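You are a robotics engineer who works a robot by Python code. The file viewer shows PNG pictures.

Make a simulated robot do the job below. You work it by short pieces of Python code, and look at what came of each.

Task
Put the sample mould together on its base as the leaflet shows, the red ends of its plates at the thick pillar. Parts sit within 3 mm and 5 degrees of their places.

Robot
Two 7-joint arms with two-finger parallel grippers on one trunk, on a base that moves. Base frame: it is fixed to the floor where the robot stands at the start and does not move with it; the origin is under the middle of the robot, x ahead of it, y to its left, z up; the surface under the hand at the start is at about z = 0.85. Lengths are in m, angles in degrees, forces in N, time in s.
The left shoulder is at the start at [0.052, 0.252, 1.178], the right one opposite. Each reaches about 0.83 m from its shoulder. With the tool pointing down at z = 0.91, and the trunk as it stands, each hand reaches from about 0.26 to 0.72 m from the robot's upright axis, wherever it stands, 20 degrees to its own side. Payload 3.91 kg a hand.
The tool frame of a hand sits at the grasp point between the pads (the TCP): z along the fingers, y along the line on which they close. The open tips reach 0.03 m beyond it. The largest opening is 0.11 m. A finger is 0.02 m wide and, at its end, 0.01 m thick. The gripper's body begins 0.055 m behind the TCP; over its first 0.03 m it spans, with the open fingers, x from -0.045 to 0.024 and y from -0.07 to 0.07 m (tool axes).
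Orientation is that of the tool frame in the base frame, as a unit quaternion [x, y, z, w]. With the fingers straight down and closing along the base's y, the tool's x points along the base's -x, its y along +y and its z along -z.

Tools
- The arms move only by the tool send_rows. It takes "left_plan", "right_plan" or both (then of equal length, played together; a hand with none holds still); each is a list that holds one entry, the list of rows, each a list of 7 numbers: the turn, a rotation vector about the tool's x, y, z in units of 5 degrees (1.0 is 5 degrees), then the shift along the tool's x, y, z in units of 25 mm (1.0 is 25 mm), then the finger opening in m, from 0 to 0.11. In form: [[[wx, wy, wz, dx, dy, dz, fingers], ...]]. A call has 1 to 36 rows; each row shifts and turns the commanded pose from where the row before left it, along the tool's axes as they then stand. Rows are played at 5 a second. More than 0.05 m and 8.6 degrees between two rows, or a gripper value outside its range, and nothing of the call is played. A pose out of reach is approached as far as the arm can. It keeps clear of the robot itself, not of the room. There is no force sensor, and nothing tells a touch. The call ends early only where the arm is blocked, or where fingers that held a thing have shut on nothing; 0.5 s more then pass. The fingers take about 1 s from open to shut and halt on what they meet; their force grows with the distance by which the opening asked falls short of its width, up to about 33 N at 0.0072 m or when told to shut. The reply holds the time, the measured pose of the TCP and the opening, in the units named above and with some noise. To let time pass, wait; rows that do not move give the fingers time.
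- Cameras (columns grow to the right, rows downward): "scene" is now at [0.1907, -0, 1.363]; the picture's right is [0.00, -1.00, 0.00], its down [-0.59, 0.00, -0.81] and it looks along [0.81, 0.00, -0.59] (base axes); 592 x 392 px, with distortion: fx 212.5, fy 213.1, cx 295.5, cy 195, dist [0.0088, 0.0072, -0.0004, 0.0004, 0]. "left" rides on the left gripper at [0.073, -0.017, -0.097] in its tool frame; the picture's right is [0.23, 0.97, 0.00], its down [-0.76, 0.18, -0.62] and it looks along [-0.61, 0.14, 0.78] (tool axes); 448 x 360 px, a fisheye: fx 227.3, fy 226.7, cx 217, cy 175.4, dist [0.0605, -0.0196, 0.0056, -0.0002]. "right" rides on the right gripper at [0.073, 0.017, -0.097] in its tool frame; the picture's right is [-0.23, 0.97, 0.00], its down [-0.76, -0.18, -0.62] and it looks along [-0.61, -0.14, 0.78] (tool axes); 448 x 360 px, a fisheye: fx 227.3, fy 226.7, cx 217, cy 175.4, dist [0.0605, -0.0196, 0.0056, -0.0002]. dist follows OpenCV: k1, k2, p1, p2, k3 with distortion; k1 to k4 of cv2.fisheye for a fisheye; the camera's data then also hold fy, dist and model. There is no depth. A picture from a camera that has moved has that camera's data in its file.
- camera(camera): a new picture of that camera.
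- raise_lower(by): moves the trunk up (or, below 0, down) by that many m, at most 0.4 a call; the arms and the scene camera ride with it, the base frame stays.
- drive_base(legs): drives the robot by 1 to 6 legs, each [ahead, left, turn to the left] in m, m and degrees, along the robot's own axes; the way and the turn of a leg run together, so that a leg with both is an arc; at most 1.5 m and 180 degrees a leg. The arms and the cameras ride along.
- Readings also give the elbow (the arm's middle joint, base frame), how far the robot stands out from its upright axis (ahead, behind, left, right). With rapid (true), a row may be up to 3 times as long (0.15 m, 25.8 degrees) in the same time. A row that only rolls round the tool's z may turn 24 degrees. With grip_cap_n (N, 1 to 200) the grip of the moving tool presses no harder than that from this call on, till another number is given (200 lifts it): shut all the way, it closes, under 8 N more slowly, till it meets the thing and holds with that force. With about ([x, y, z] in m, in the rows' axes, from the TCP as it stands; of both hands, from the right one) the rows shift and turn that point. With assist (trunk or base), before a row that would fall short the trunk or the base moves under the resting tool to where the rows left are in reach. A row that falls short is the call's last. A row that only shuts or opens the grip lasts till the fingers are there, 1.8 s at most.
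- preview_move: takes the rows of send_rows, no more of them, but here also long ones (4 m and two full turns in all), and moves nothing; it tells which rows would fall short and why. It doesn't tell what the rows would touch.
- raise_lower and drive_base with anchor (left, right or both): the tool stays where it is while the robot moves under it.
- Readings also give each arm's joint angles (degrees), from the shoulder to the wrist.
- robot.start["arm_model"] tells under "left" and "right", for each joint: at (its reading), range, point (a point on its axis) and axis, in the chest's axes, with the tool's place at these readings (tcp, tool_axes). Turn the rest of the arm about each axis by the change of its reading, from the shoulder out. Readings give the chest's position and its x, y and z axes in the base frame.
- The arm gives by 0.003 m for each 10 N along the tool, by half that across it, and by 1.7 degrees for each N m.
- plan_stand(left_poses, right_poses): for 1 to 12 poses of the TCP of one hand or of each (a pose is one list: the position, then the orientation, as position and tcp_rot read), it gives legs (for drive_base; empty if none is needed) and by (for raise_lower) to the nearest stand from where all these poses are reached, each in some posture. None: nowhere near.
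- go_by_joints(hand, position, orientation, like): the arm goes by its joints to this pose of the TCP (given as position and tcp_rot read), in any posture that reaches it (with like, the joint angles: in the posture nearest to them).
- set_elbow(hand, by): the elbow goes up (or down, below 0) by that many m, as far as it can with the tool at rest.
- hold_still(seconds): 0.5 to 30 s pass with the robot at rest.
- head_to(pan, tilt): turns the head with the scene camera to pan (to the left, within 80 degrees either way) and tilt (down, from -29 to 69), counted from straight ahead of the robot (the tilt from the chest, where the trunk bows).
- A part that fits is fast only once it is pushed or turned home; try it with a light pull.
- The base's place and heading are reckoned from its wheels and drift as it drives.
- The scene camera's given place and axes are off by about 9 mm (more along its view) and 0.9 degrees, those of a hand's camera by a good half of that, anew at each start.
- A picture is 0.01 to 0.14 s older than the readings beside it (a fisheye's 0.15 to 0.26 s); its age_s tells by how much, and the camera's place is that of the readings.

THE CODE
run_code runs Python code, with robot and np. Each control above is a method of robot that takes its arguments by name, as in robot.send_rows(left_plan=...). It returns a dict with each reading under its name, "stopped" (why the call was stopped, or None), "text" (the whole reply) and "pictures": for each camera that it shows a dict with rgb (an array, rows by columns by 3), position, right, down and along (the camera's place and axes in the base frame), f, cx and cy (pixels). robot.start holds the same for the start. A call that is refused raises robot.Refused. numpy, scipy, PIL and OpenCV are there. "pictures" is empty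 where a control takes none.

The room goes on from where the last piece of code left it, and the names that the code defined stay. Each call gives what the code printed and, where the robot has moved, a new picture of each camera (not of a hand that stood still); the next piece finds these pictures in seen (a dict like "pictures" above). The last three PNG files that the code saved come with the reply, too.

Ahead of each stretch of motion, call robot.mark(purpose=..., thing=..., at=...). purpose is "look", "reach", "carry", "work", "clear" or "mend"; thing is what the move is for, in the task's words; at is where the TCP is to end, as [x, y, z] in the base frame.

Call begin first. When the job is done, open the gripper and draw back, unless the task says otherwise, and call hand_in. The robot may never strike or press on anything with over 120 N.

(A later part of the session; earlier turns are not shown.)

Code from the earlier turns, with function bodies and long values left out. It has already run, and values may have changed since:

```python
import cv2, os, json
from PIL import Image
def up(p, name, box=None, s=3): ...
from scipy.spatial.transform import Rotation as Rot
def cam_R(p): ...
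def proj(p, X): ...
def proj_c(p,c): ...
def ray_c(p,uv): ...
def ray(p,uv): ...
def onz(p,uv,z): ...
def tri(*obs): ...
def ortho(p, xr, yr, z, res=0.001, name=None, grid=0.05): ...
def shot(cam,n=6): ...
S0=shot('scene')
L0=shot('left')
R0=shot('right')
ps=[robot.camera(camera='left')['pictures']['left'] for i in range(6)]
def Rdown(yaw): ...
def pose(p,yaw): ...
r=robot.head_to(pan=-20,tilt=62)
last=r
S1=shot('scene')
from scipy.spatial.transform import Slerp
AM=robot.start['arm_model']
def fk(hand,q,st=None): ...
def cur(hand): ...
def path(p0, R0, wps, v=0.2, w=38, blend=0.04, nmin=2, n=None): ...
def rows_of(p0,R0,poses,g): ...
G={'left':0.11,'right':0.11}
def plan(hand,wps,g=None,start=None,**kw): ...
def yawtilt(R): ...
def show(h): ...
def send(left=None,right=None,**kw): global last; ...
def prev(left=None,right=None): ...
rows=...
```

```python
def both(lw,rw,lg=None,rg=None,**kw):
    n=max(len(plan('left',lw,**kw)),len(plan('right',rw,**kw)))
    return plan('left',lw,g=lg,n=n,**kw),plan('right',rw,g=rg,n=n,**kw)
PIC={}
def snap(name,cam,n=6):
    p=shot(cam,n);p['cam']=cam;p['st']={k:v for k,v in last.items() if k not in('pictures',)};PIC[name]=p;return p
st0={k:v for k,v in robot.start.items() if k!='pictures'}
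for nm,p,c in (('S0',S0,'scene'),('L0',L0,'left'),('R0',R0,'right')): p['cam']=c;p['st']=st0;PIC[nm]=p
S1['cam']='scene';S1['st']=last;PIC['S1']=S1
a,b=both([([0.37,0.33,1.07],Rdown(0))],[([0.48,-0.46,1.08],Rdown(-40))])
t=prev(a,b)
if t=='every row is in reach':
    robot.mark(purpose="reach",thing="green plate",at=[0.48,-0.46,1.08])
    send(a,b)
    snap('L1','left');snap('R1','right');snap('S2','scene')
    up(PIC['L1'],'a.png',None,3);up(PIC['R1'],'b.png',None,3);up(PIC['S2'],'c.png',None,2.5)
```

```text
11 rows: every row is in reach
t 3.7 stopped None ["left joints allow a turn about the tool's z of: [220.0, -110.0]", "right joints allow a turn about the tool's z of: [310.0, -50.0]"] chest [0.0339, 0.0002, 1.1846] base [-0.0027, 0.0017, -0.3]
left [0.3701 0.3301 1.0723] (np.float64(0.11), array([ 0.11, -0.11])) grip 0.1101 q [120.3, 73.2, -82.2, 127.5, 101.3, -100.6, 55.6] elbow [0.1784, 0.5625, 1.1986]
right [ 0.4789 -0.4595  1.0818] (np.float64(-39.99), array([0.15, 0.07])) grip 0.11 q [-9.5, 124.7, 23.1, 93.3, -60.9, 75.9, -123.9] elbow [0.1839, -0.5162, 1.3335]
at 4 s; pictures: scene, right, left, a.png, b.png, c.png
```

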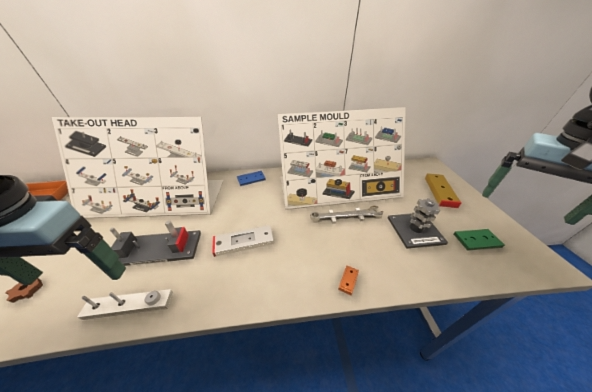

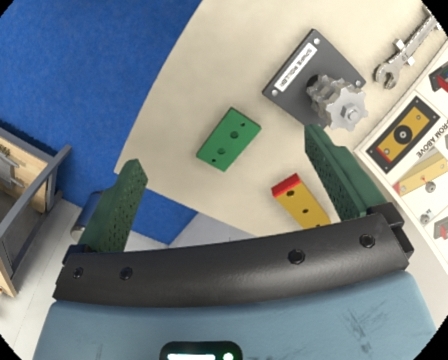

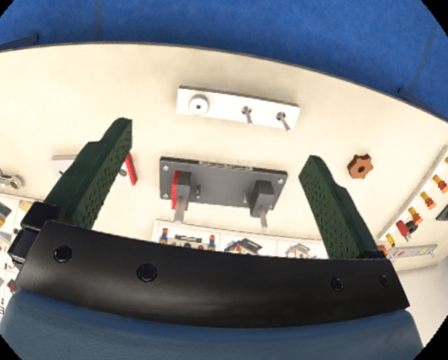

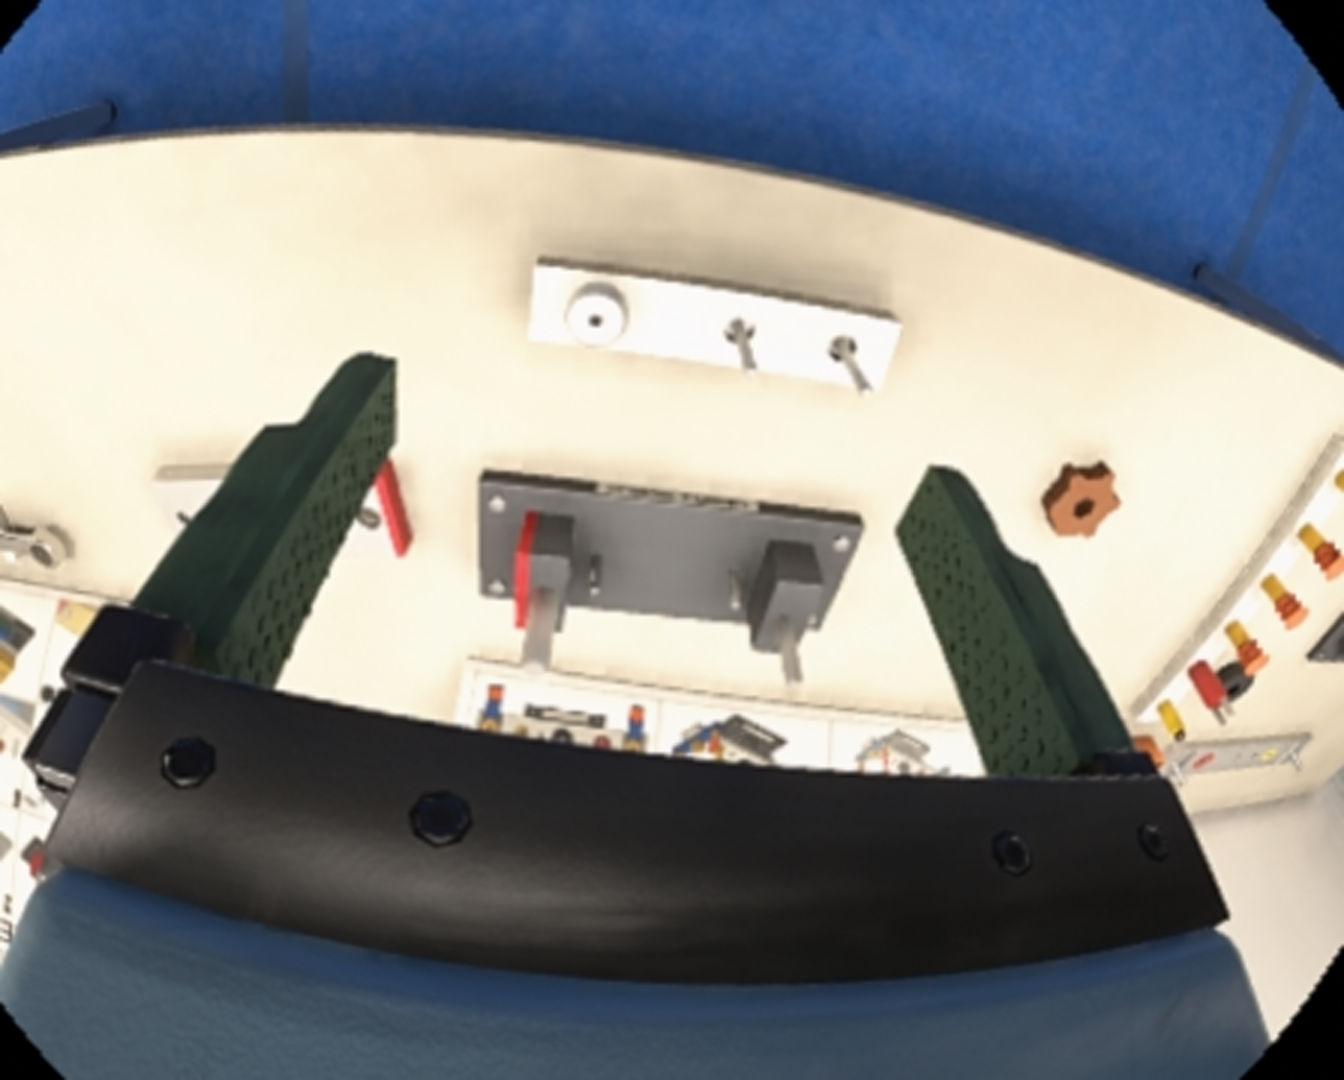

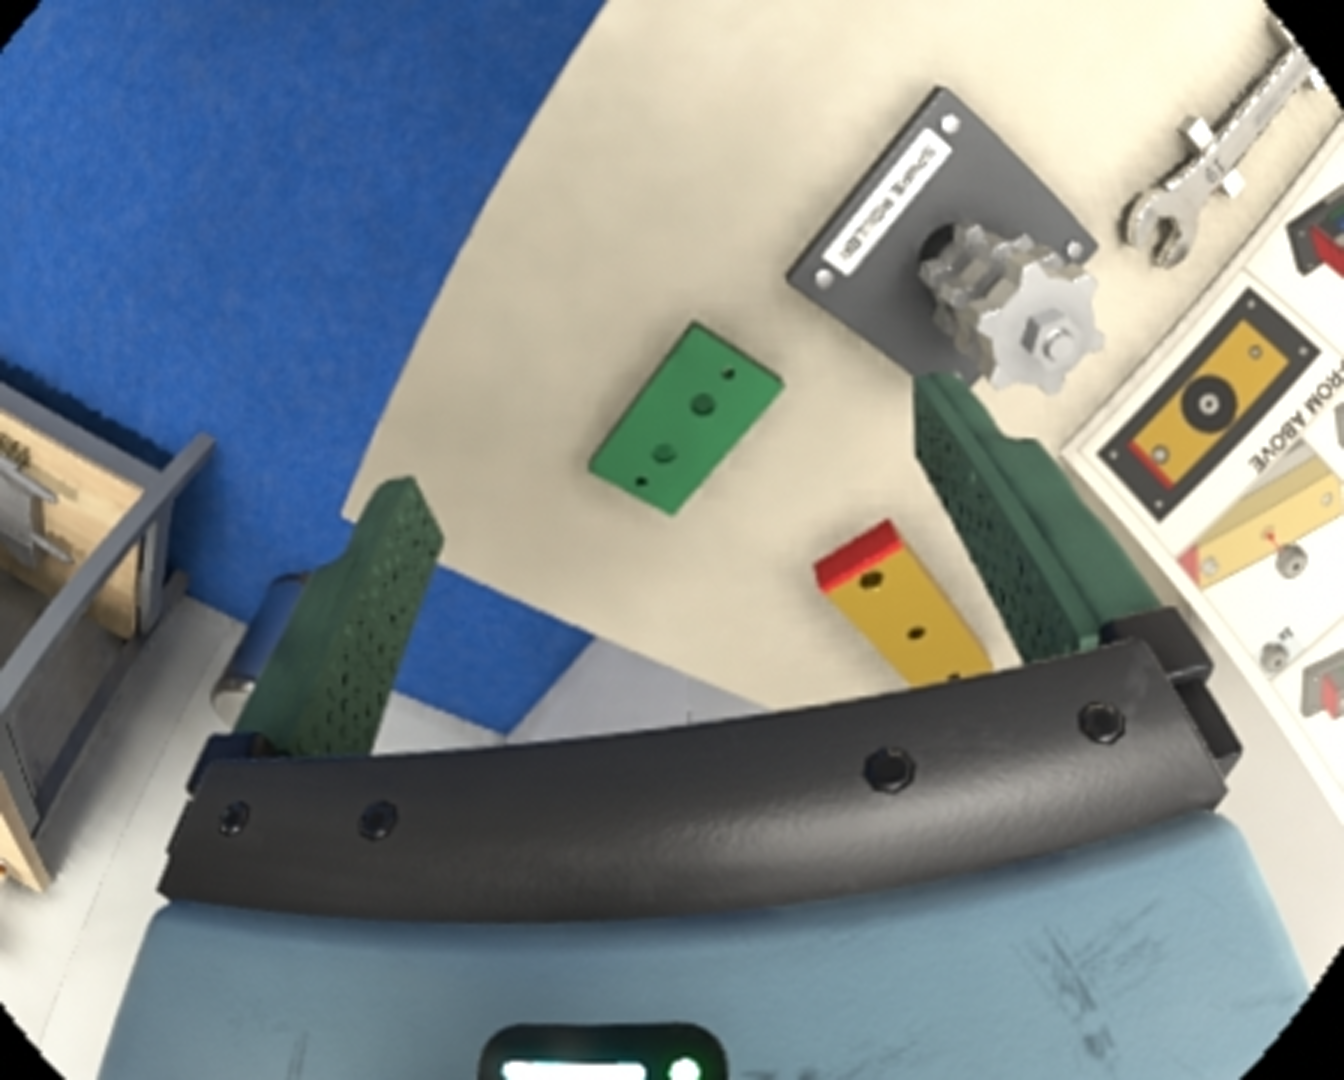

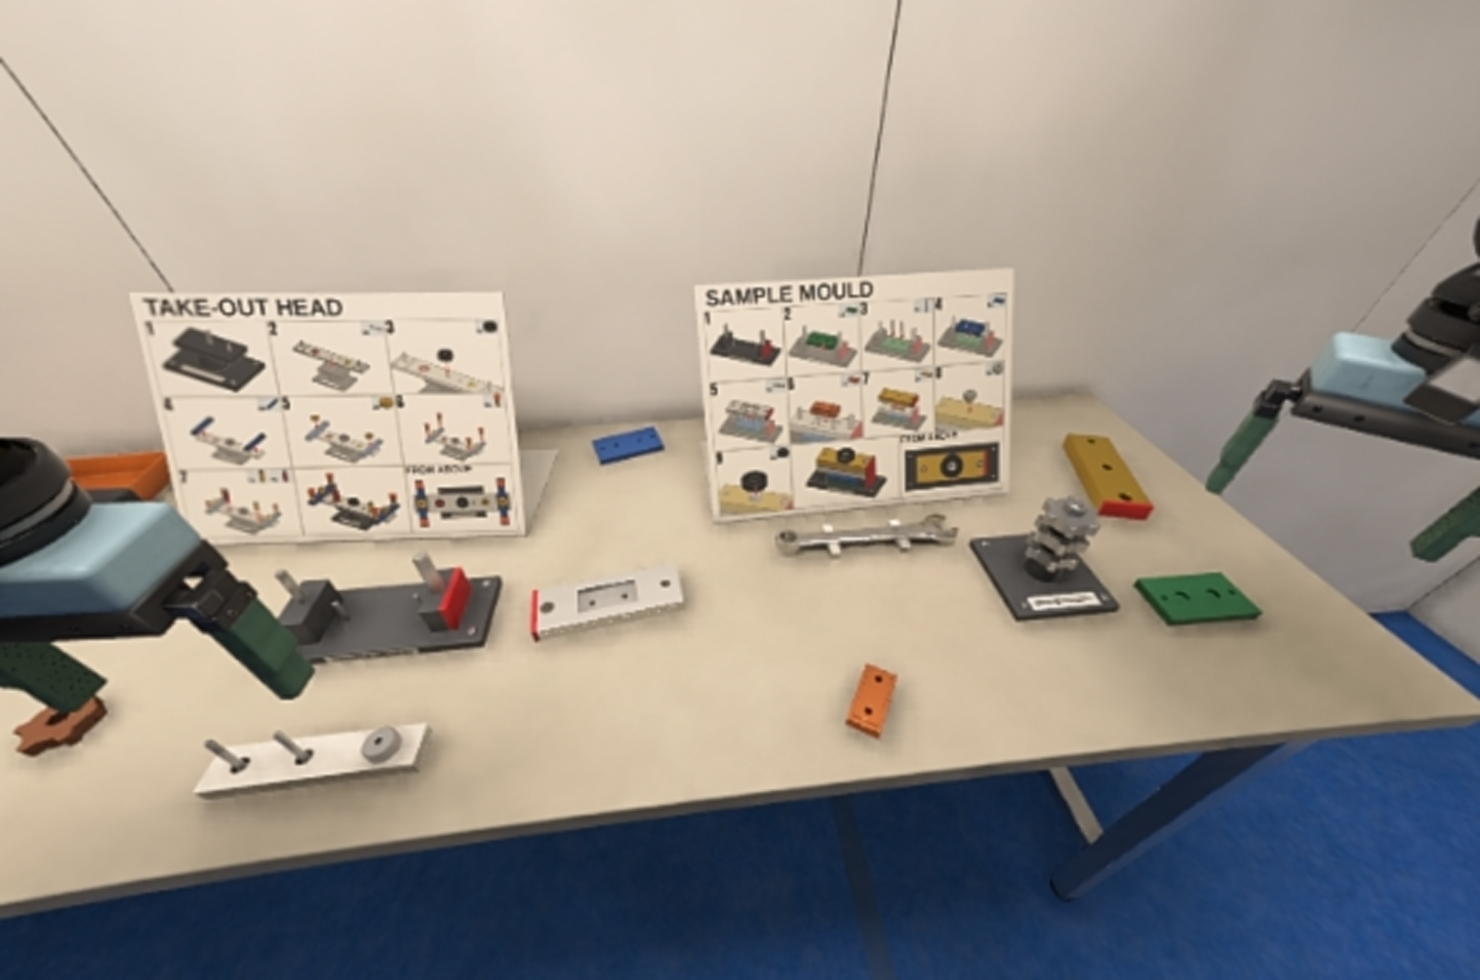

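```python
def px(u,v,s,box=(0,0)): return [(u+0.5)/s-0.5+box[0],(v+0.5)/s-0.5+box[1]]
R1=PIC['R1'];S2=PIC['S2'];L1=PIC['L1']
print('far hole',tri((R1,px(641,481,3)),(R0,px(316,526,3))),tri((R1,px(641,481,3)),(S2,px(1231,591,2.5))))
print('near hole',tri((R1,px(728,374,3)),(S2,px(1163,598,2.5))))
print('screw',tri((R1,px(950,122,3)),(R0,px(576,460,3))),tri((R1,px(823,277,3)),(R0,px(464,491,3))),tri((R1,px(1074,248,3)),(R0,px(617,551,3))))
print('tower',tri((R1,px(1060,347,3)),(R0,px(521,609,3))))
print('table corner',tri((R1,px(343,517,3)),(R0,px(135,431,3))))
print(onz(R1,[px(641,481,3),px(728,374,3),px(696,324,3),px(783,384,3),px(672,515,3),px(590,468,3)],0.862))
robot.mark(purpose="look",thing="green plate and the room in front of the bench",at=[0.48,-0.46,1.08])
last=robot.head_to(pan=-15,tilt=62);print(last['head pan, tilt'],last.get('cut short'))
snap('S3','scene');up(PIC['S3'],'a.png',None,2.5)
```

```text
far hole (array([ 0.5636, -0.5758,  0.8628]), [0.0024024396061649985, 0.002402439606165037]) (array([ 0.5507, -0.5636,  0.8881]), [0.0010420739101223227, 0.0010420739101223509])
near hole (array([ 0.5498, -0.4917,  0.8805]), [0.0010654275791225534, 0.0010654275791222927])
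screw (array([ 0.5557, -0.3312,  0.8617]), [0.0013880181929818824, 0.0013880181929818453]) (array([ 0.5617, -0.4272,  0.8628]), [0.001520796247729734, 0.0015207962477298497]) (array([ 0.6531, -0.3245,  0.8596]), [0.0008853198506336173, 0.0008853198506336156])
tower (array([ 0.6064, -0.3768,  0.9648]), [0.0011916695543984978, 0.0011916695543983274])
table corner (array([ 0.4289, -0.7095,  0.8581]), [0.0027229524618713834, 0.0027229524618714008])
[[ 0.5621 -0.5777  0.862 ]
 [ 0.558  -0.497   0.862 ]
 [ 0.5277 -0.4855  0.862 ]
 [ 0.5845 -0.4836  0.862 ]
 [ 0.5911 -0.5864  0.862 ]
 [ 0.5339 -0.5876  0.862 ]]
[-15.1, 62.0] None
at 5 s; pictures: scene, a.png
```

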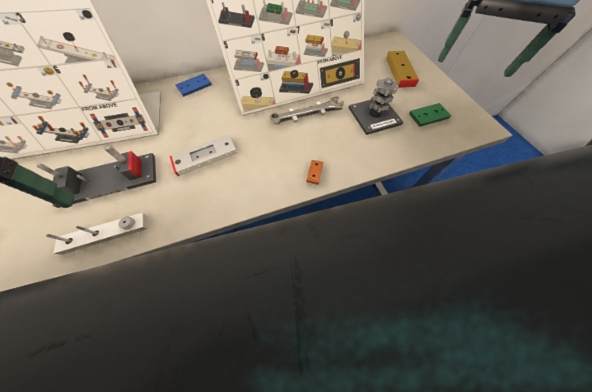

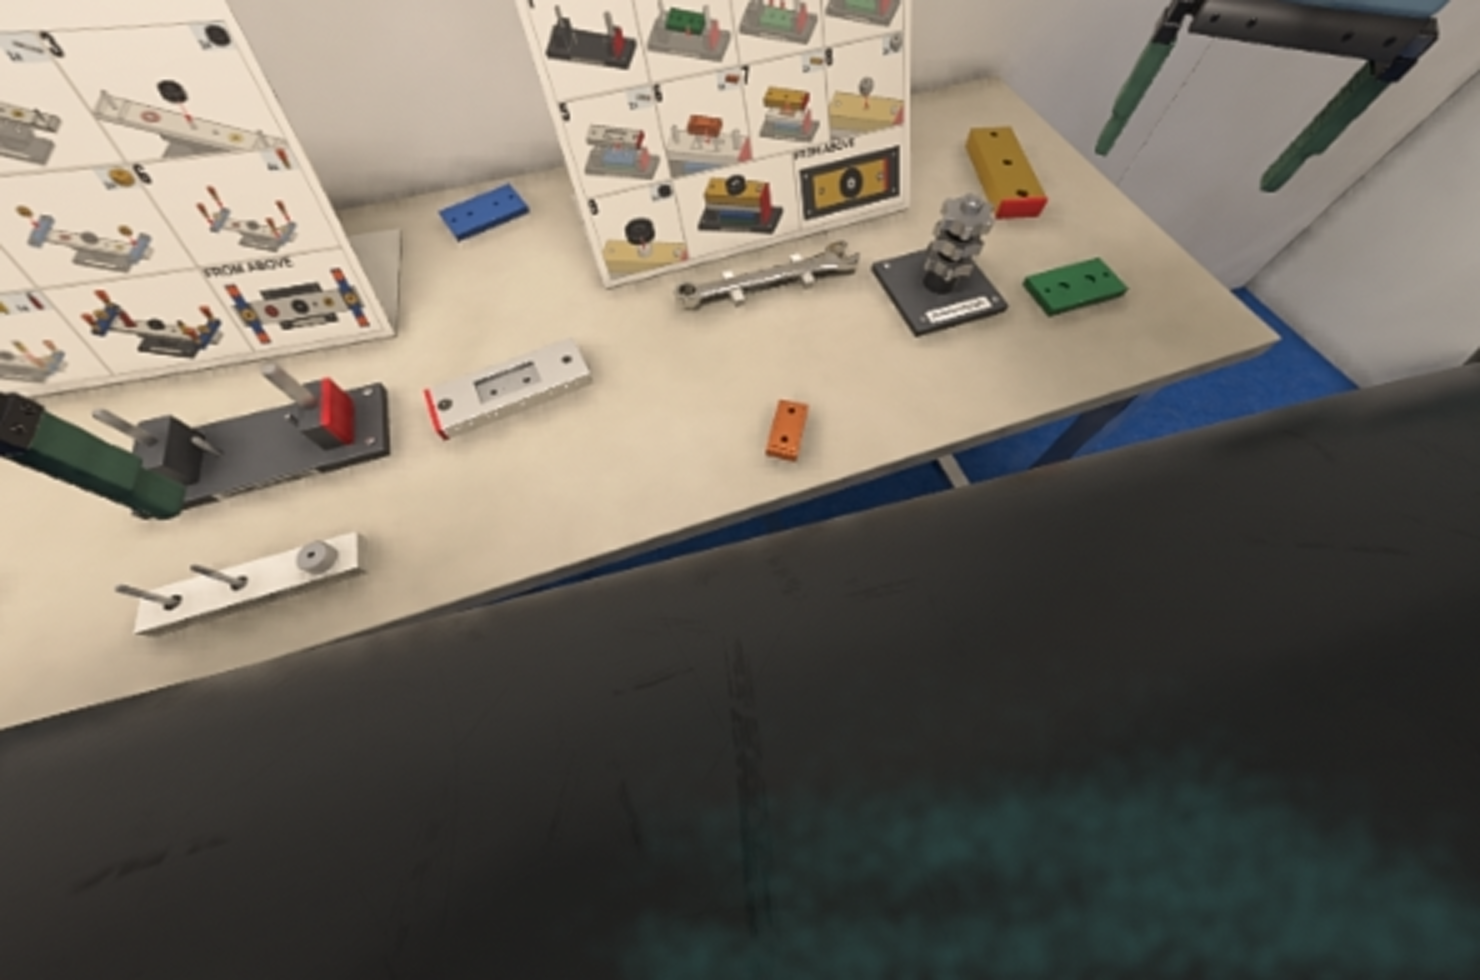

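```python
def go(hand,wps,g=None,check=True,send_kw={},**kw):
    rows=plan(hand,wps,g=g,**kw)
    if check:
        t=prev(**{hand:rows})
        if t!='every row is in reach': raise RuntimeError('not in reach')
    return send(**{hand:rows},**send_kw)
robot.mark(purpose="reach",thing="green plate",at=[0.560,-0.537,0.95])
go('right',[([0.560,-0.537,0.95],Rdown(-86.6))],g=0.085)
snap('R2','right');snap('S4','scene')
up(PIC['R2'],'a.png',None,3)
```

```text
9 rows: every row is in reach
t 7.2 stopped None ["right joints allow a turn about the tool's z of: [280.0, -70.0]"] chest [0.0338, 0.0002, 1.1846] base [-0.0027, 0.0017, -0.3]
right [ 0.5601 -0.5349  0.9492] (np.float64(-86.44), array([-0.25,  0.07])) grip 0.0839 q [-41.8, 134.2, 25.2, 60.2, -47.8, 63.9, -99.9] elbow [0.2804, -0.4812, 1.2564]
at 7 s; pictures: scene, right, a.png
```

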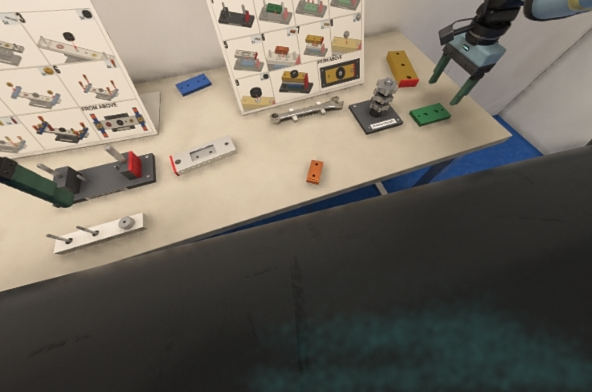

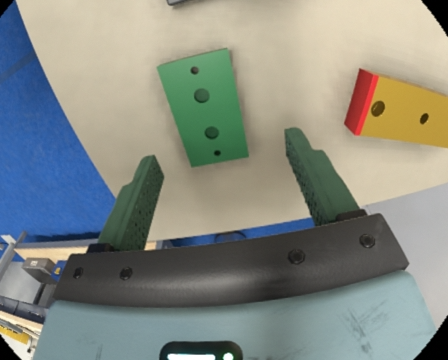

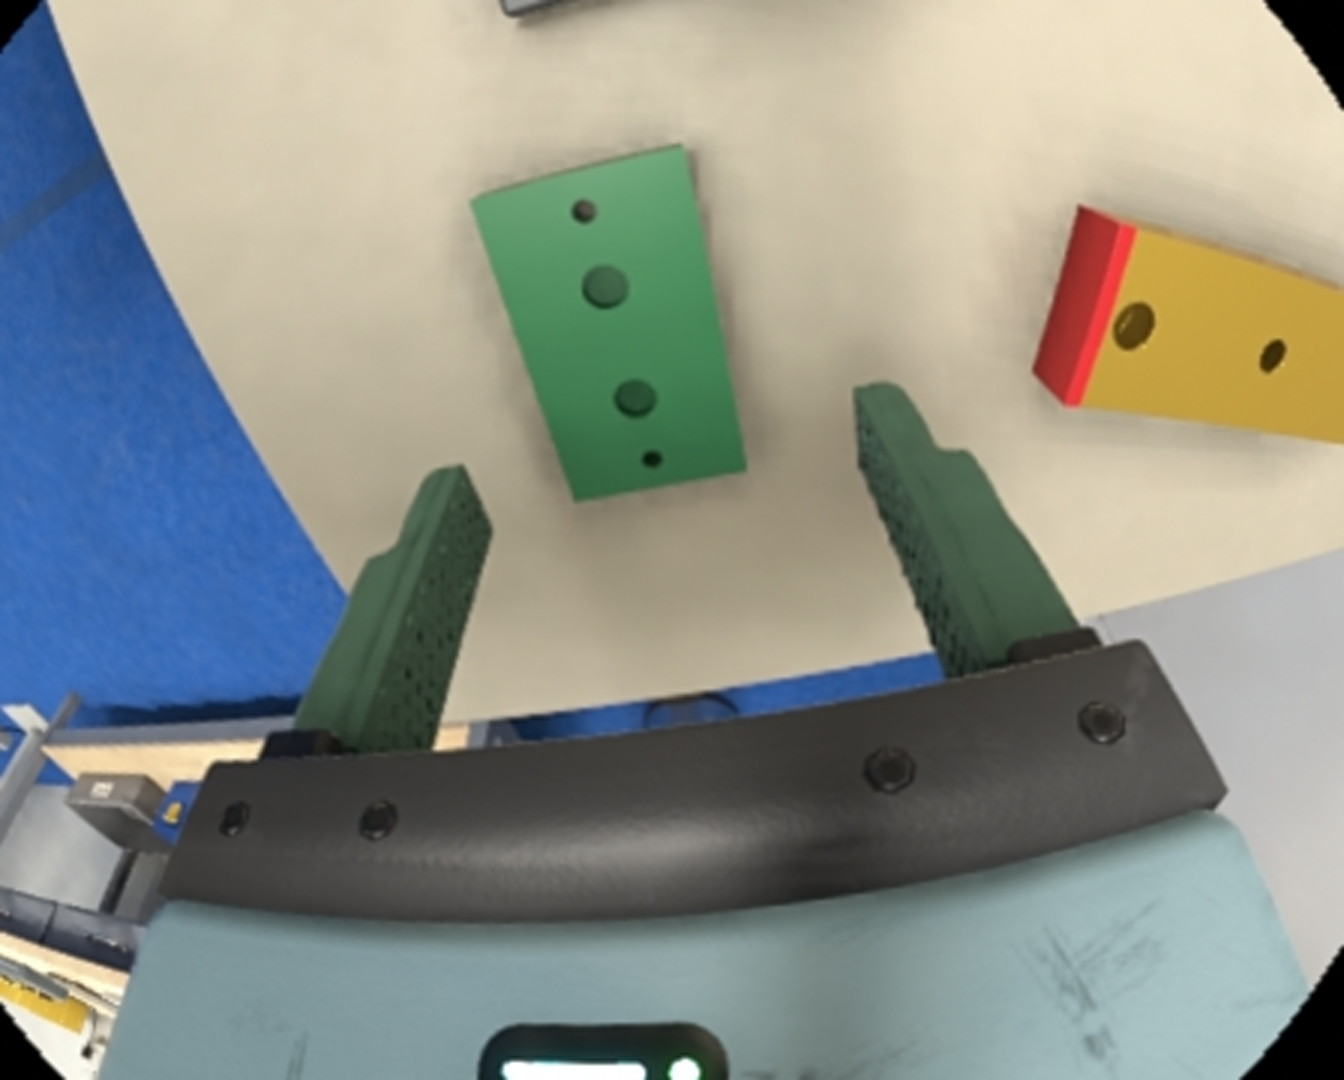

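```python
def tool_of(p,h=None):
    h=h or p['cam'];return np.array(p['st'][h+'_position'],float),Rot.from_quat(p['st'][h+'_tcp_rot']).as_matrix()
for n,p in PIC.items():
    if p['cam']!='scene':
        t,R=tool_of(p);print(n,R.T@(p['position']-t),R.T@p['right'],R.T@p['along'], 'fk-t',fk(p['cam'],p['st'][p['cam']+'_joint angles'],p['st'])[0]-t)
    else: print(n,p['position'],p['right'],p['along'])
print(last['right_tcp_rot'],last['right_position'], last['pictures'].keys())
for k,v in last['pictures'].items(): print(k,v['position'])
print(PIC['R2']['position'])
```

```text
S0 [0.1907 0.     1.363 ] [ 0. -1.  0.] [ 0.8051  0.     -0.5931]
L0 [ 0.0731 -0.0151 -0.0978] [0.2237 0.9746 0.0001] [-0.607   0.1392  0.7824] fk-t [ 0.0005 -0.0001  0.0009]
R0 [ 0.0712  0.0174 -0.1005] [-0.2274  0.9737 -0.0001] [-0.6074 -0.1418  0.7816] fk-t [ 0.0004 -0.      0.0011]
S1 [ 0.188  -0.0041  1.3573] [-0.0441 -0.999   0.    ] [ 0.7682 -0.0339 -0.6394]
L1 [ 0.0728 -0.017  -0.0964] [ 0.2263  0.9741 -0.0025] [-0.606   0.1429  0.7825] fk-t [-0.0002  0.0005 -0.002 ]
R1 [ 0.0725  0.0176 -0.0984] [-0.2271  0.9739 -0.0013] [-0.6055 -0.14    0.7835] fk-t [-0.0004  0.0002 -0.0008]
S2 [ 0.1887 -0.0041  1.3563] [-0.0441 -0.999   0.    ] [ 0.7681 -0.0339 -0.6395]
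S3 [ 0.1615 -0.0182  1.3237] [-0.2599 -0.9656  0.    ] [ 0.4527 -0.1218 -0.8833]
R2 [ 0.073   0.0188 -0.0983] [-0.2261  0.974  -0.0001] [-0.6059 -0.1406  0.783 ] fk-t [ 0.001   0.0002 -0.0002]
S4 [ 0.1616 -0.0182  1.3237] [-0.2599 -0.9656  0.    ] [ 0.4525 -0.1219 -0.8834]
[0.685, 0.729, -0.001, -0.002] [0.5601, -0.5349, 0.9492] dict_keys([])
[ 0.5747 -0.461   1.0475]
at 7 s; pictures: none, as the robot has not moved
```

```python
RC={}
for h,n in (('left','L0'),('right','R0')):
    p=PIC[n];_,Rt,_=fk(h,AM[h]['at'],p['st']);u,s,vt=np.linalg.svd(Rt.T@cam_R(p));RC[h]=u@vt;print(RC[h].T)
for n,p in PIC.items():
    h=p['cam']
    if h!='scene':
        t,Rt,_=fk(h,p['st'][h+'_joint angles'],p['st'])
        Rc=cam_R(p)@RC[h].T
        print(n,'fk vs cam',np.degrees(Rot.from_matrix(Rc@Rt.T).as_rotvec()),'reading vs cam',np.degrees(Rot.from_matrix(Rc@tool_of(p)[1].T).as_rotvec()),t-p['st']['chest position'],yawtilt(Rot.from_matrix(Rc)),p['st']['chest axes'])
```

```text
[[ 0.2262  0.9741  0.0003]
 [-0.7613  0.177  -0.6237]
 [-0.6076  0.1409  0.7816]]
[[-0.2274  0.9738 -0.    ]
 [-0.7613 -0.1778 -0.6236]
 [-0.6072 -0.1418  0.7818]]
L0 fk vs cam [ 0.0793  0.0845 -0.0218] reading vs cam [-0.0063  0.0719 -0.1486] [0.2503 0.0948 0.0545] (np.float64(0.08), array([ 0.04, -0.12])) [[0.9245, 0.0, -0.3811], [0.0, 1.0, 0.0], [0.3811, 0.0, 0.9245]]
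R0 fk vs cam [ 0.0054  0.0287 -0.0064] reading vs cam [ 0.     -0.0128 -0.    ] [ 0.3339 -0.2271  0.0119] (np.float64(-0.0), array([0.01, 0.  ])) [[0.9245, 0.0, -0.3811], [0.0, 1.0, 0.0], [0.3811, 0.0, 0.9245]]
L1 fk vs cam [ 0.1093 -0.044   0.0345] reading vs cam [0.1368 0.114  0.0075] [ 0.336   0.3304 -0.1143] (np.float64(0.12), array([0.  , 0.02])) [[0.9237, 0.0, -0.383], [0.0, 1.0, 0.0], [0.383, 0.0, 0.9237]]
R1 fk vs cam [ 0.0639 -0.0504  0.0037] reading vs cam [0.1717 0.0339 0.0261] [ 0.4446 -0.4595 -0.1036] (np.float64(-39.96), array([0.11, 0.24])) [[0.9237, 0.0, -0.383], [0.0, 1.0, 0.0], [0.383, 0.0, 0.9237]]
R2 fk vs cam [0.1194 0.046  0.0803] reading vs cam [ 0.1096 -0.0251  0.0735] [ 0.5273 -0.5349 -0.2356] (np.float64(-86.36), array([-0.22,  0.18])) [[0.9238, 0.0, -0.383], [0.0, 1.0, 0.0], [0.383, 0.0, 0.9238]]
at 7 s; pictures: none, as the robot has not moved
```

```python
open('/workdir/runs/start0/fit.py','w').write(r'''
from scipy.ndimage import map_coordinates, gaussian_filter1d
from scipy.spatial import cKDTree
TC={'left':np.array([0.073,-0.017,-0.097]),'right':np.array([0.073,0.017,-0.097])}
def _orth(M):
    u,s,vt=np.linalg.svd(M);return u@vt
RC={'left':_orth(np.array([[0.2268,0.9739,0],[-0.7613,0.1773,-0.6237],[-0.6074,0.1414,0.7817]]).T),
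    'right':_orth(np.array([[-0.2268,0.9739,0],[-0.7613,-0.1773,-0.6237],[-0.6074,-0.1414,0.7817]]).T)}
def rv(v):
    v=np.radians(np.asarray(v,float));return cv2.Rodrigues(v)[0]
def hand_est(st,h,p=None):
    t1,R1,_=fk(h,st[h+'_joint angles'],st);t2=np.array(st[h+'_position']);R2=Rot.from_quat(st[h+'_tcp_rot']).as_matrix()
    if p is None or p['cam']!=h: return (t1+t2)/2,_orth(R1+R2)
    R3=cam_R(p)@RC[h].T;R=_orth(R1+R2+2*R3);t3=p['position']-R@TC[h]
    return 0.4*t1+0.35*t2+0.25*t3,R
def six(n): return [n+'.'+k for k in ('x','y','z','rx','ry','rz')]
def get6(n): return np.array([V.get(k,0.0) for k in six(n)])
def set6(n,v):
    for k,x in zip(six(n),v): V[k]=float(x)
def hand_pose(pn):
    p=PIC[pn]
    if 'he' not in p: p['he']=hand_est(p['st'],p['cam'],p)
    t,R=p['he'];e=get6('e'+pn);return t+e[:3]/1000,rv(e[3:])@R
def cam_pose(pn):
    p=PIC[pn];h=p['cam'];c=get6('c'+h)
    if h=='scene':
        e=get6('e'+pn);R=cam_R(p);return p['position']+R@c[:3]/1000+e[:3]/1000,rv(e[3:])@R@rv(c[3:])
    t,R=hand_pose(pn);return t+R@(TC[h]+c[:3]/1000),R@rv(c[3:])@RC[h]
def cp(pn):
    p=dict(PIC[pn]);t,R=cam_pose(pn);h=p['cam']
    k=1+V.get('k'+h+'.f',0)/100
    p.update(position=t,right=R[:,0],down=R[:,1],along=R[:,2],f=p['f']*k,fy=p['fy']*k*(1+V.get('k'+h+'.a',0)/100),cx=p['cx']+V.get('k'+h+'.cx',0),cy=p['cy']+V.get('k'+h+'.cy',0));return p
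def obj_pose(inst,pn=None):
    # lengths of V in mm. 'name@k' lies in the room, 'name#k' rides in the tool of the picture's hand (or of p['link'])
    v=get6(inst);R=rv([0,0,v[5]])@rv([v[3],v[4],0]);t=v[:3]/1000
    if '#' in inst:
        F=np.diag([-1.,1,-1]);R=F@R;t=F@t
        if pn is None: return t,R
        th,Rh=hand_pose(PIC[pn].get('link',pn));return th+Rh@t,Rh@R
    t=t+np.array([0,0,V['table']/1000]);return t,R
def sample(prims,c):
    Pn=[];Tn=[];Id=[];k=[0]
    def seg(a,b,n):
        a=np.array(a,float);b=np.array(b,float);u=(np.arange(n)+0.5)/n
        Pn.append(a+(b-a)*u[:,None]);Tn.append(np.tile((b-a)/np.linalg.norm(b-a),(n,1)));Id.append(np.full(n,k[0]));k[0]+=1
    def circ(x,y,z,r,n):
        a=np.arange(n)*2*np.pi/n;Pn.append(np.c_[x+r*np.cos(a),y+r*np.sin(a),np.full(n,z)]);Tn.append(np.c_[-np.sin(a),np.cos(a),0*a]);Id.append(np.full(n,k[0]));k[0]+=1
    for q in prims:
        if q[0]=='box':
            lo,hi=q[1],q[2];ns=q[3] if len(q)>3 else (14,9,3)
            for ax in range(3):
                if not ns[ax]: continue
                o=[i for i in range(3) if i!=ax]
                for s0 in (lo,hi):
                    for s1 in (lo,hi):
                        a=[0,0,0];a[o[0]]=s0[o[0]];a[o[1]]=s1[o[1]];b=list(a);a[ax]=lo[ax];b[ax]=hi[ax];seg(a,b,ns[ax])
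        elif q[0]=='circ': circ(*q[1:5],q[5] if len(q)>5 else 12)
        elif q[0]=='seg': seg(q[1],q[2],q[3])
        elif q[0]=='cyl':
            x,y,r,z0,z1=q[1:6];d=np.array([c[0]-x,c[1]-y]);D=np.linalg.norm(d);a0=np.arctan2(d[1],d[0]);da=np.arccos(min(0.999,r/D))
            for s in (-1,1):
                e=[x+r*np.cos(a0+s*da),y+r*np.sin(a0+s*da)];seg(e+[z0],e+[z1],q[6] if len(q)>6 else 6)
    return np.vstack(Pn),np.vstack(Tn),np.concatenate(Id)
def hidden(prims,c,X,eps=0.15):
    d=X-c;L=np.linalg.norm(d,axis=1);d=d/L[:,None];d=np.where(abs(d)<1e-9,1e-9,d);hid=np.zeros(len(X),bool)
    for q in prims:
        if q[0] in('box','obox'):
            a=(np.array(q[1])+eps-c)/d;b=(np.array(q[2])-eps-c)/d;t0=np.minimum(a,b).max(1);t1=np.maximum(a,b).min(1)
            hid|=(t0<t1)&(t0<L)&(t1>0)
        elif q[0] in('cyl','ocyl'):
            x,y,r,z0,z1=q[1:6];r=r-eps;o=c[:2]-[x,y];A=(d[:,:2]**2).sum(1);B=d[:,:2]@o;C=o@o-r*r;D=B*B-A*C;s=np.sqrt(np.maximum(D,0))
            a=(z0+eps-c[2])/d[:,2];b=(z1-eps-c[2])/d[:,2]
            t0=np.maximum((-B-s)/A,np.minimum(a,b));t1=np.minimum((-B+s)/A,np.maximum(a,b));hid|=(D>0)&(t0<t1)&(t0<L)&(t1>0)
    return hid
def grip_prims(g,m=1.5,body=False):
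    g=g*500;o=[]
    for s in (-1,1):
        for z0,z1,th in ((2,30+m,10),(-70,3,17)):
            ys=sorted([s*(g-m),s*(g+th+m)]);o.append(('obox',(-10-m,ys[0],z0),(10+m,ys[1],z1)))
    if body: o+=[('obox',(-47,-78,-130),(35,78,-52)),('obox',(-50,-50,-300),(95,50,-80))]
    return o
BODY={'right':np.array([[0,262],[70,251],[145,246],[230,233],[315,221],[380,209],[447,200]]),'left':np.array([[0,205],[48,216],[92,226],[157,237],[240,249],[330,255],[388,256],[447,262]])}
def to_obj(inst,pn,X):
    t,R=obj_pose(inst,pn);return (X-t)@R*1000
def prims_of(inst): return MODEL[inst.replace('#','@').split('@')[0]]()
def model_pts(pn,inst,p=None):
    p=p or cp(pn);t,R=obj_pose(inst,pn);pr=prims_of(inst);c=(p['position']-t)@R*1000
    Pm,Tm,Id=sample(pr,c);return Pm@R.T/1000+t,Tm@R.T,Id
def visible(pn,inst,X,uv,p):
    H,W=p['rgb'].shape[:2];ok=(uv[:,0]>4)&(uv[:,0]<W-5)&(uv[:,1]>4)&(uv[:,1]<H-5)&(((X-p['position'])@p['along'])>0.01)
    for o in set(SEE[pn]+PIC[pn].get('occ',[])+[inst]):
        ok&=~hidden(prims_of(o),to_obj(o,pn,p['position']),to_obj(o,pn,X),0.15 if o==inst else PIC[pn].get('oeps',-0.7))
    for h in ('left','right'):
        t,R=hand_pose(pn) if h==p['cam'] else hand_est(p['st'],h)
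        ok&=~hidden(grip_prims(p['st'][h+'_grip_width'],1.5 if h==p['cam'] else 4,h!=p['cam']),(p['position']-t)@R*1000,(X-t)@R*1000)
    if p['cam']!='scene':
        b=BODY[p['cam']];ok&=uv[:,1]<np.interp(uv[:,0],b[:,0],b[:,1]);ok&=np.hypot(uv[:,0]-217,uv[:,1]-175)<260
    for poly in p.get('mask',[]):
        ok&=np.array([cv2.pointPolygonTest(np.array(poly,np.float32),(float(a),float(b)),False)<0 for a,b in uv])
    return ok
def find_edges(pn,inst,r=3,thr=7,sep=2.6):
    p=cp(pn);X,T,Id=model_pts(pn,inst,p);uv=proj(p,X);t=proj(p,X+T*1e-4)-uv;t/=np.linalg.norm(t,axis=1,keepdims=True)+1e-12;n=np.c_[-t[:,1],t[:,0]]
    ok=visible(pn,inst,X,uv,p);idx=np.where(ok)[0]
    if not len(idx): return idx,uv[idx],n[idx]
    D=uv[idx][None]-uv[idx][:,None];dn=abs((D*n[idx][:,None]).sum(2));dt=abs((D*t[idx][:,None]).sum(2));par=abs(t[idx]@t[idx].T)>0.9
    oth=Id[idx][None]!=Id[idx][:,None]
    amb=(oth&((par&(dn<sep)&(dn>0.3)&(dt<12))|(~par&(np.hypot(dn,dt)<1.5)))).any(1);idx=idx[~amb]
    s=np.arange(-r-1,r+1.01,0.125);im=p['rgb'].astype(np.float32)
    if 'spl' not in PIC[pn]:
        from scipy.ndimage import spline_filter
        PIC[pn]['spl']=[spline_filter(im[...,k]).astype(np.float32) for k in range(3)]
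    prof=0
    for o in (-0.7,0,0.7):
        Q=uv[idx][:,None]+n[idx][:,None]*s[None,:,None]+o*t[idx][:,None]
        prof=prof+np.stack([map_coordinates(PIC[pn]['spl'][k],[Q[...,1],Q[...,0]],order=3,prefilter=False,mode='mirror') for k in range(3)],-1)/3
    g=np.linalg.norm(gaussian_filter1d(prof,4,axis=1,order=1,mode='nearest')*8,axis=2)/1.73
    pk=(g>=np.roll(g,1,1))&(g>np.roll(g,-1,1))&(abs(s)<=r)[None]&(g>thr)
    sc=np.where(pk,np.sqrt(g)*np.exp(-s**2/(2*(0.7*r)**2)),0);j=sc.argmax(1);good=sc.max(1)>0
    idx=idx[good];return idx,uv[idx]+n[idx]*s[j[good]][:,None],n[idx]
def sigma(k):
    if k in SIG: return SIG[k]
    a,_,b=k.rpartition('.')
    if a[:1]=='e' and a[1:] in PIC: return (0,0.07 if b[0]=='r' else 0.6)
    if a in('cleft','cright'): return (0,0.4 if b[0]=='r' else 4)
    if a=='cscene': return (0,0.7 if b[0]=='r' else 8)
    if a in('kleft','kright','kscene'): return (0,{'f':0.3,'a':0.1,'cx':1,'cy':1}[b])
    return None
def solve(pics,free,rs=(3,2,1.5),sd=0.5,insts=None,quiet=False,extra=None):
    free=list(dict.fromkeys(free))
    for k in free: V.setdefault(k,0.0)
    pri=[sigma(k) or (V[k],30.0) for k in free];mu=np.array([a for a,b in pri]);sg=np.array([b for a,b in pri])
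    for r in rs:
        blocks=[]
        for pn in pics:
            for inst in SEE.get(pn,[]):
                if insts and inst not in insts: continue
                idx,q,n=find_edges(pn,inst,r);EDG[pn,inst]=(idx,q,n)
                if len(idx):
                    def f(pn=pn,inst=inst,idx=idx,q=q,n=n):
                        p=cp(pn);return ((proj(p,model_pts(pn,inst,p)[0][idx])-q)*n).sum(1)/sd
                    blocks.append(((pn,inst),f,True))
            for (fx,uv,s) in PTS.get(pn,[]):
                def f(pn=pn,fx=fx,uv=uv,s=s): return (proj(cp(pn),fx(pn))[0]-uv)/s
                blocks.append(((pn,'pt'),f,False))
        if extra: blocks.append((('x','x'),extra,False))
        deps=[]
        for b in blocks:
            V.log=set();b[1]();deps.append([i for i,k in enumerate(free) if k in V.log])
        V.log=None
        for it in range(3):
            x=np.array([V[k] for k in free]);H=np.diag(1/sg**2);gr=(x-mu)/sg**2
            for b,dp in zip(blocks,deps):
                if not dp: continue
                r0=b[1]();J=np.zeros((len(r0),len(dp)))
                for j,i in enumerate(dp):
                    V[free[i]]+=1e-3;J[:,j]=(b[1]()-r0)/1e-3;V[free[i]]-=1e-3
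                w=1/(1+(r0*sd/(0.25*r))**2) if b[2] else np.ones(len(r0))
                H[np.ix_(dp,dp)]+=J.T@(J*w[:,None]);gr[dp]+=J.T@(w*r0)
            dx=-np.linalg.solve(H,gr)
            for k,d in zip(free,dx): V[k]+=float(d)
    C=np.sqrt(np.diag(np.linalg.inv(H)))
    if not quiet:
        print('; '.join('%s %s n%d %.2f'%(*b[0],len(b[1]()),np.sqrt(np.mean(b[1]()**2))*(sd if b[2] else 1)) for b in blocks))
        grp={}
        for k,c in zip(free,C): a,_,b=k.rpartition('.');grp.setdefault(a,[]).append('%s=%.2f(%.2f)'%(b,V[k],c))
        for a,l in grp.items(): print(' ',a,' '.join(l))
    return dict(zip(free,C))
def overlay(pn,name,box=None,s=None,insts=None,edges=False,pad=14,pts=None):
    p=cp(pn);insts=SEE[pn] if insts is None else insts;al=[]
    for inst in insts:
        X,T,Id=model_pts(pn,inst,p);uv=proj(p,X);al.append(uv[visible(pn,inst,X,uv,p)])
    A=np.vstack(al) if al else np.zeros((0,2));H,W=p['rgb'].shape[:2]
    if box is None: box=(max(0,int(A[:,0].min())-pad),max(0,int(A[:,1].min())-pad),min(W,int(A[:,0].max())+pad),min(H,int(A[:,1].max())+pad))
    s=s or max(1,int(min(1200/(box[2]-box[0]),1000/(box[3]-box[1]))))
    im=cv2.resize(np.ascontiguousarray(p['rgb'][box[1]:box[3],box[0]:box[2]]),None,fx=s,fy=s,interpolation=cv2.INTER_CUBIC)
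    def dot(u,c,r=2): cv2.circle(im,tuple(int(round(16*((u[k]-box[k]+0.5)*s-0.5))) for k in (0,1)),r*16,c,-1,cv2.LINE_AA,4)
    for u in A: dot(u,(255,0,255))
    if edges:
        for inst in insts:
            for u in EDG.get((pn,inst),([],[],[]))[1]: dot(u,(0,255,255),1)
    for fx,uv,_ in PTS.get(pn,[]): dot(uv,(255,255,0),3);dot(proj(p,fx(pn))[0],(255,0,0))
    if pts is not None:
        for u in proj(p,pts): dot(u,(0,255,0),3)
    if name: Image.fromarray(im).save(name);print(name,pn,'box',box,'scale',s)
    return im
''')
class LD(dict):
    log=None
    def __getitem__(s,k):
        if s.log is not None: s.log.add(k)
        return dict.__getitem__(s,k)
    def get(s,k,d=None):
        if s.log is not None: s.log.add(k)
        return dict.get(s,k,d)
V=LD();SIG={};SEE={};PTS={};EDG={};MODEL={}
exec(open('/workdir/runs/start0/fit.py').read())
V['table']=850.
V.update({'g.L':102.,'g.W':57.,'g.H':12.,'g.a':40.,'g.ra':3.3,'g.b':19.,'g.rb':6.5})
def m_green():
    L,W,H=V['g.L']/2,V['g.W']/2,V['g.H']
    return [('box',(-L,-W,0),(L,W,H))]+[('circ',s*V['g.a'],0,H,V['g.ra'],8) for s in(-1,1)]+[('circ',s*V['g.b'],0,H,V['g.rb']) for s in(-1,1)]
MODEL['green']=m_green
set6('green@0',[560,-537,0,0,0,-86.5])
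R2=PIC['R2']
print(onz(R2,[px(584,211,3),px(605,287,3),px(635,398,3),px(652,458,3)],0.862))
print('yellow',tri((R2,px(1134,326,3)),(R1,px(871,579,3)),(R0,px(420,649,3))),tri((R2,px(1272,355,3)),(R1,px(916,633,3)),(R0,px(435,692,3))))
for n in ('R0','R1','R2','S2','S3'): SEE[n]=['green@0']
def tips(pn):
    t,R=hand_pose(pn);g=PIC[pn]['st'][PIC[pn]['cam']+'_grip_width']/2
    return np.array([[a*0.01,b*g,z] for a in(-1,1) for b in (-1,1) for z in (0.03,0.015,0,-0.015,-0.03)])@R.T+t
overlay('R2','a.png',(90,30,370,260),pts=tips('R2'));overlay('R1','b.png',(60,90,400,260),pts=tips('R1'))
SEE['L1']=[];overlay('L1','c.png',(40,100,390,270),pts=tips('L1'));
```

```text
[[ 0.5495 -0.4969  0.862 ]
 [ 0.5508 -0.5193  0.862 ]
 [ 0.5528 -0.5556  0.862 ]
 [ 0.5543 -0.5779  0.862 ]]
yellow (array([ 0.7123, -0.5406,  0.8777]), [0.005618896134450613, 0.0017854694546016712, 0.005258525258113025]) (array([ 0.7957, -0.5645,  0.8623]), [0.005067517154278758, 0.0015854522864114922, 0.003488346331307322])
a.png R2 box (90, 30, 370, 260) scale 4
b.png R1 box (60, 90, 400, 260) scale 3
c.png L1 box (40, 100, 390, 270) scale 3
at 7 s; pictures: a.png, b.png, c.png
```

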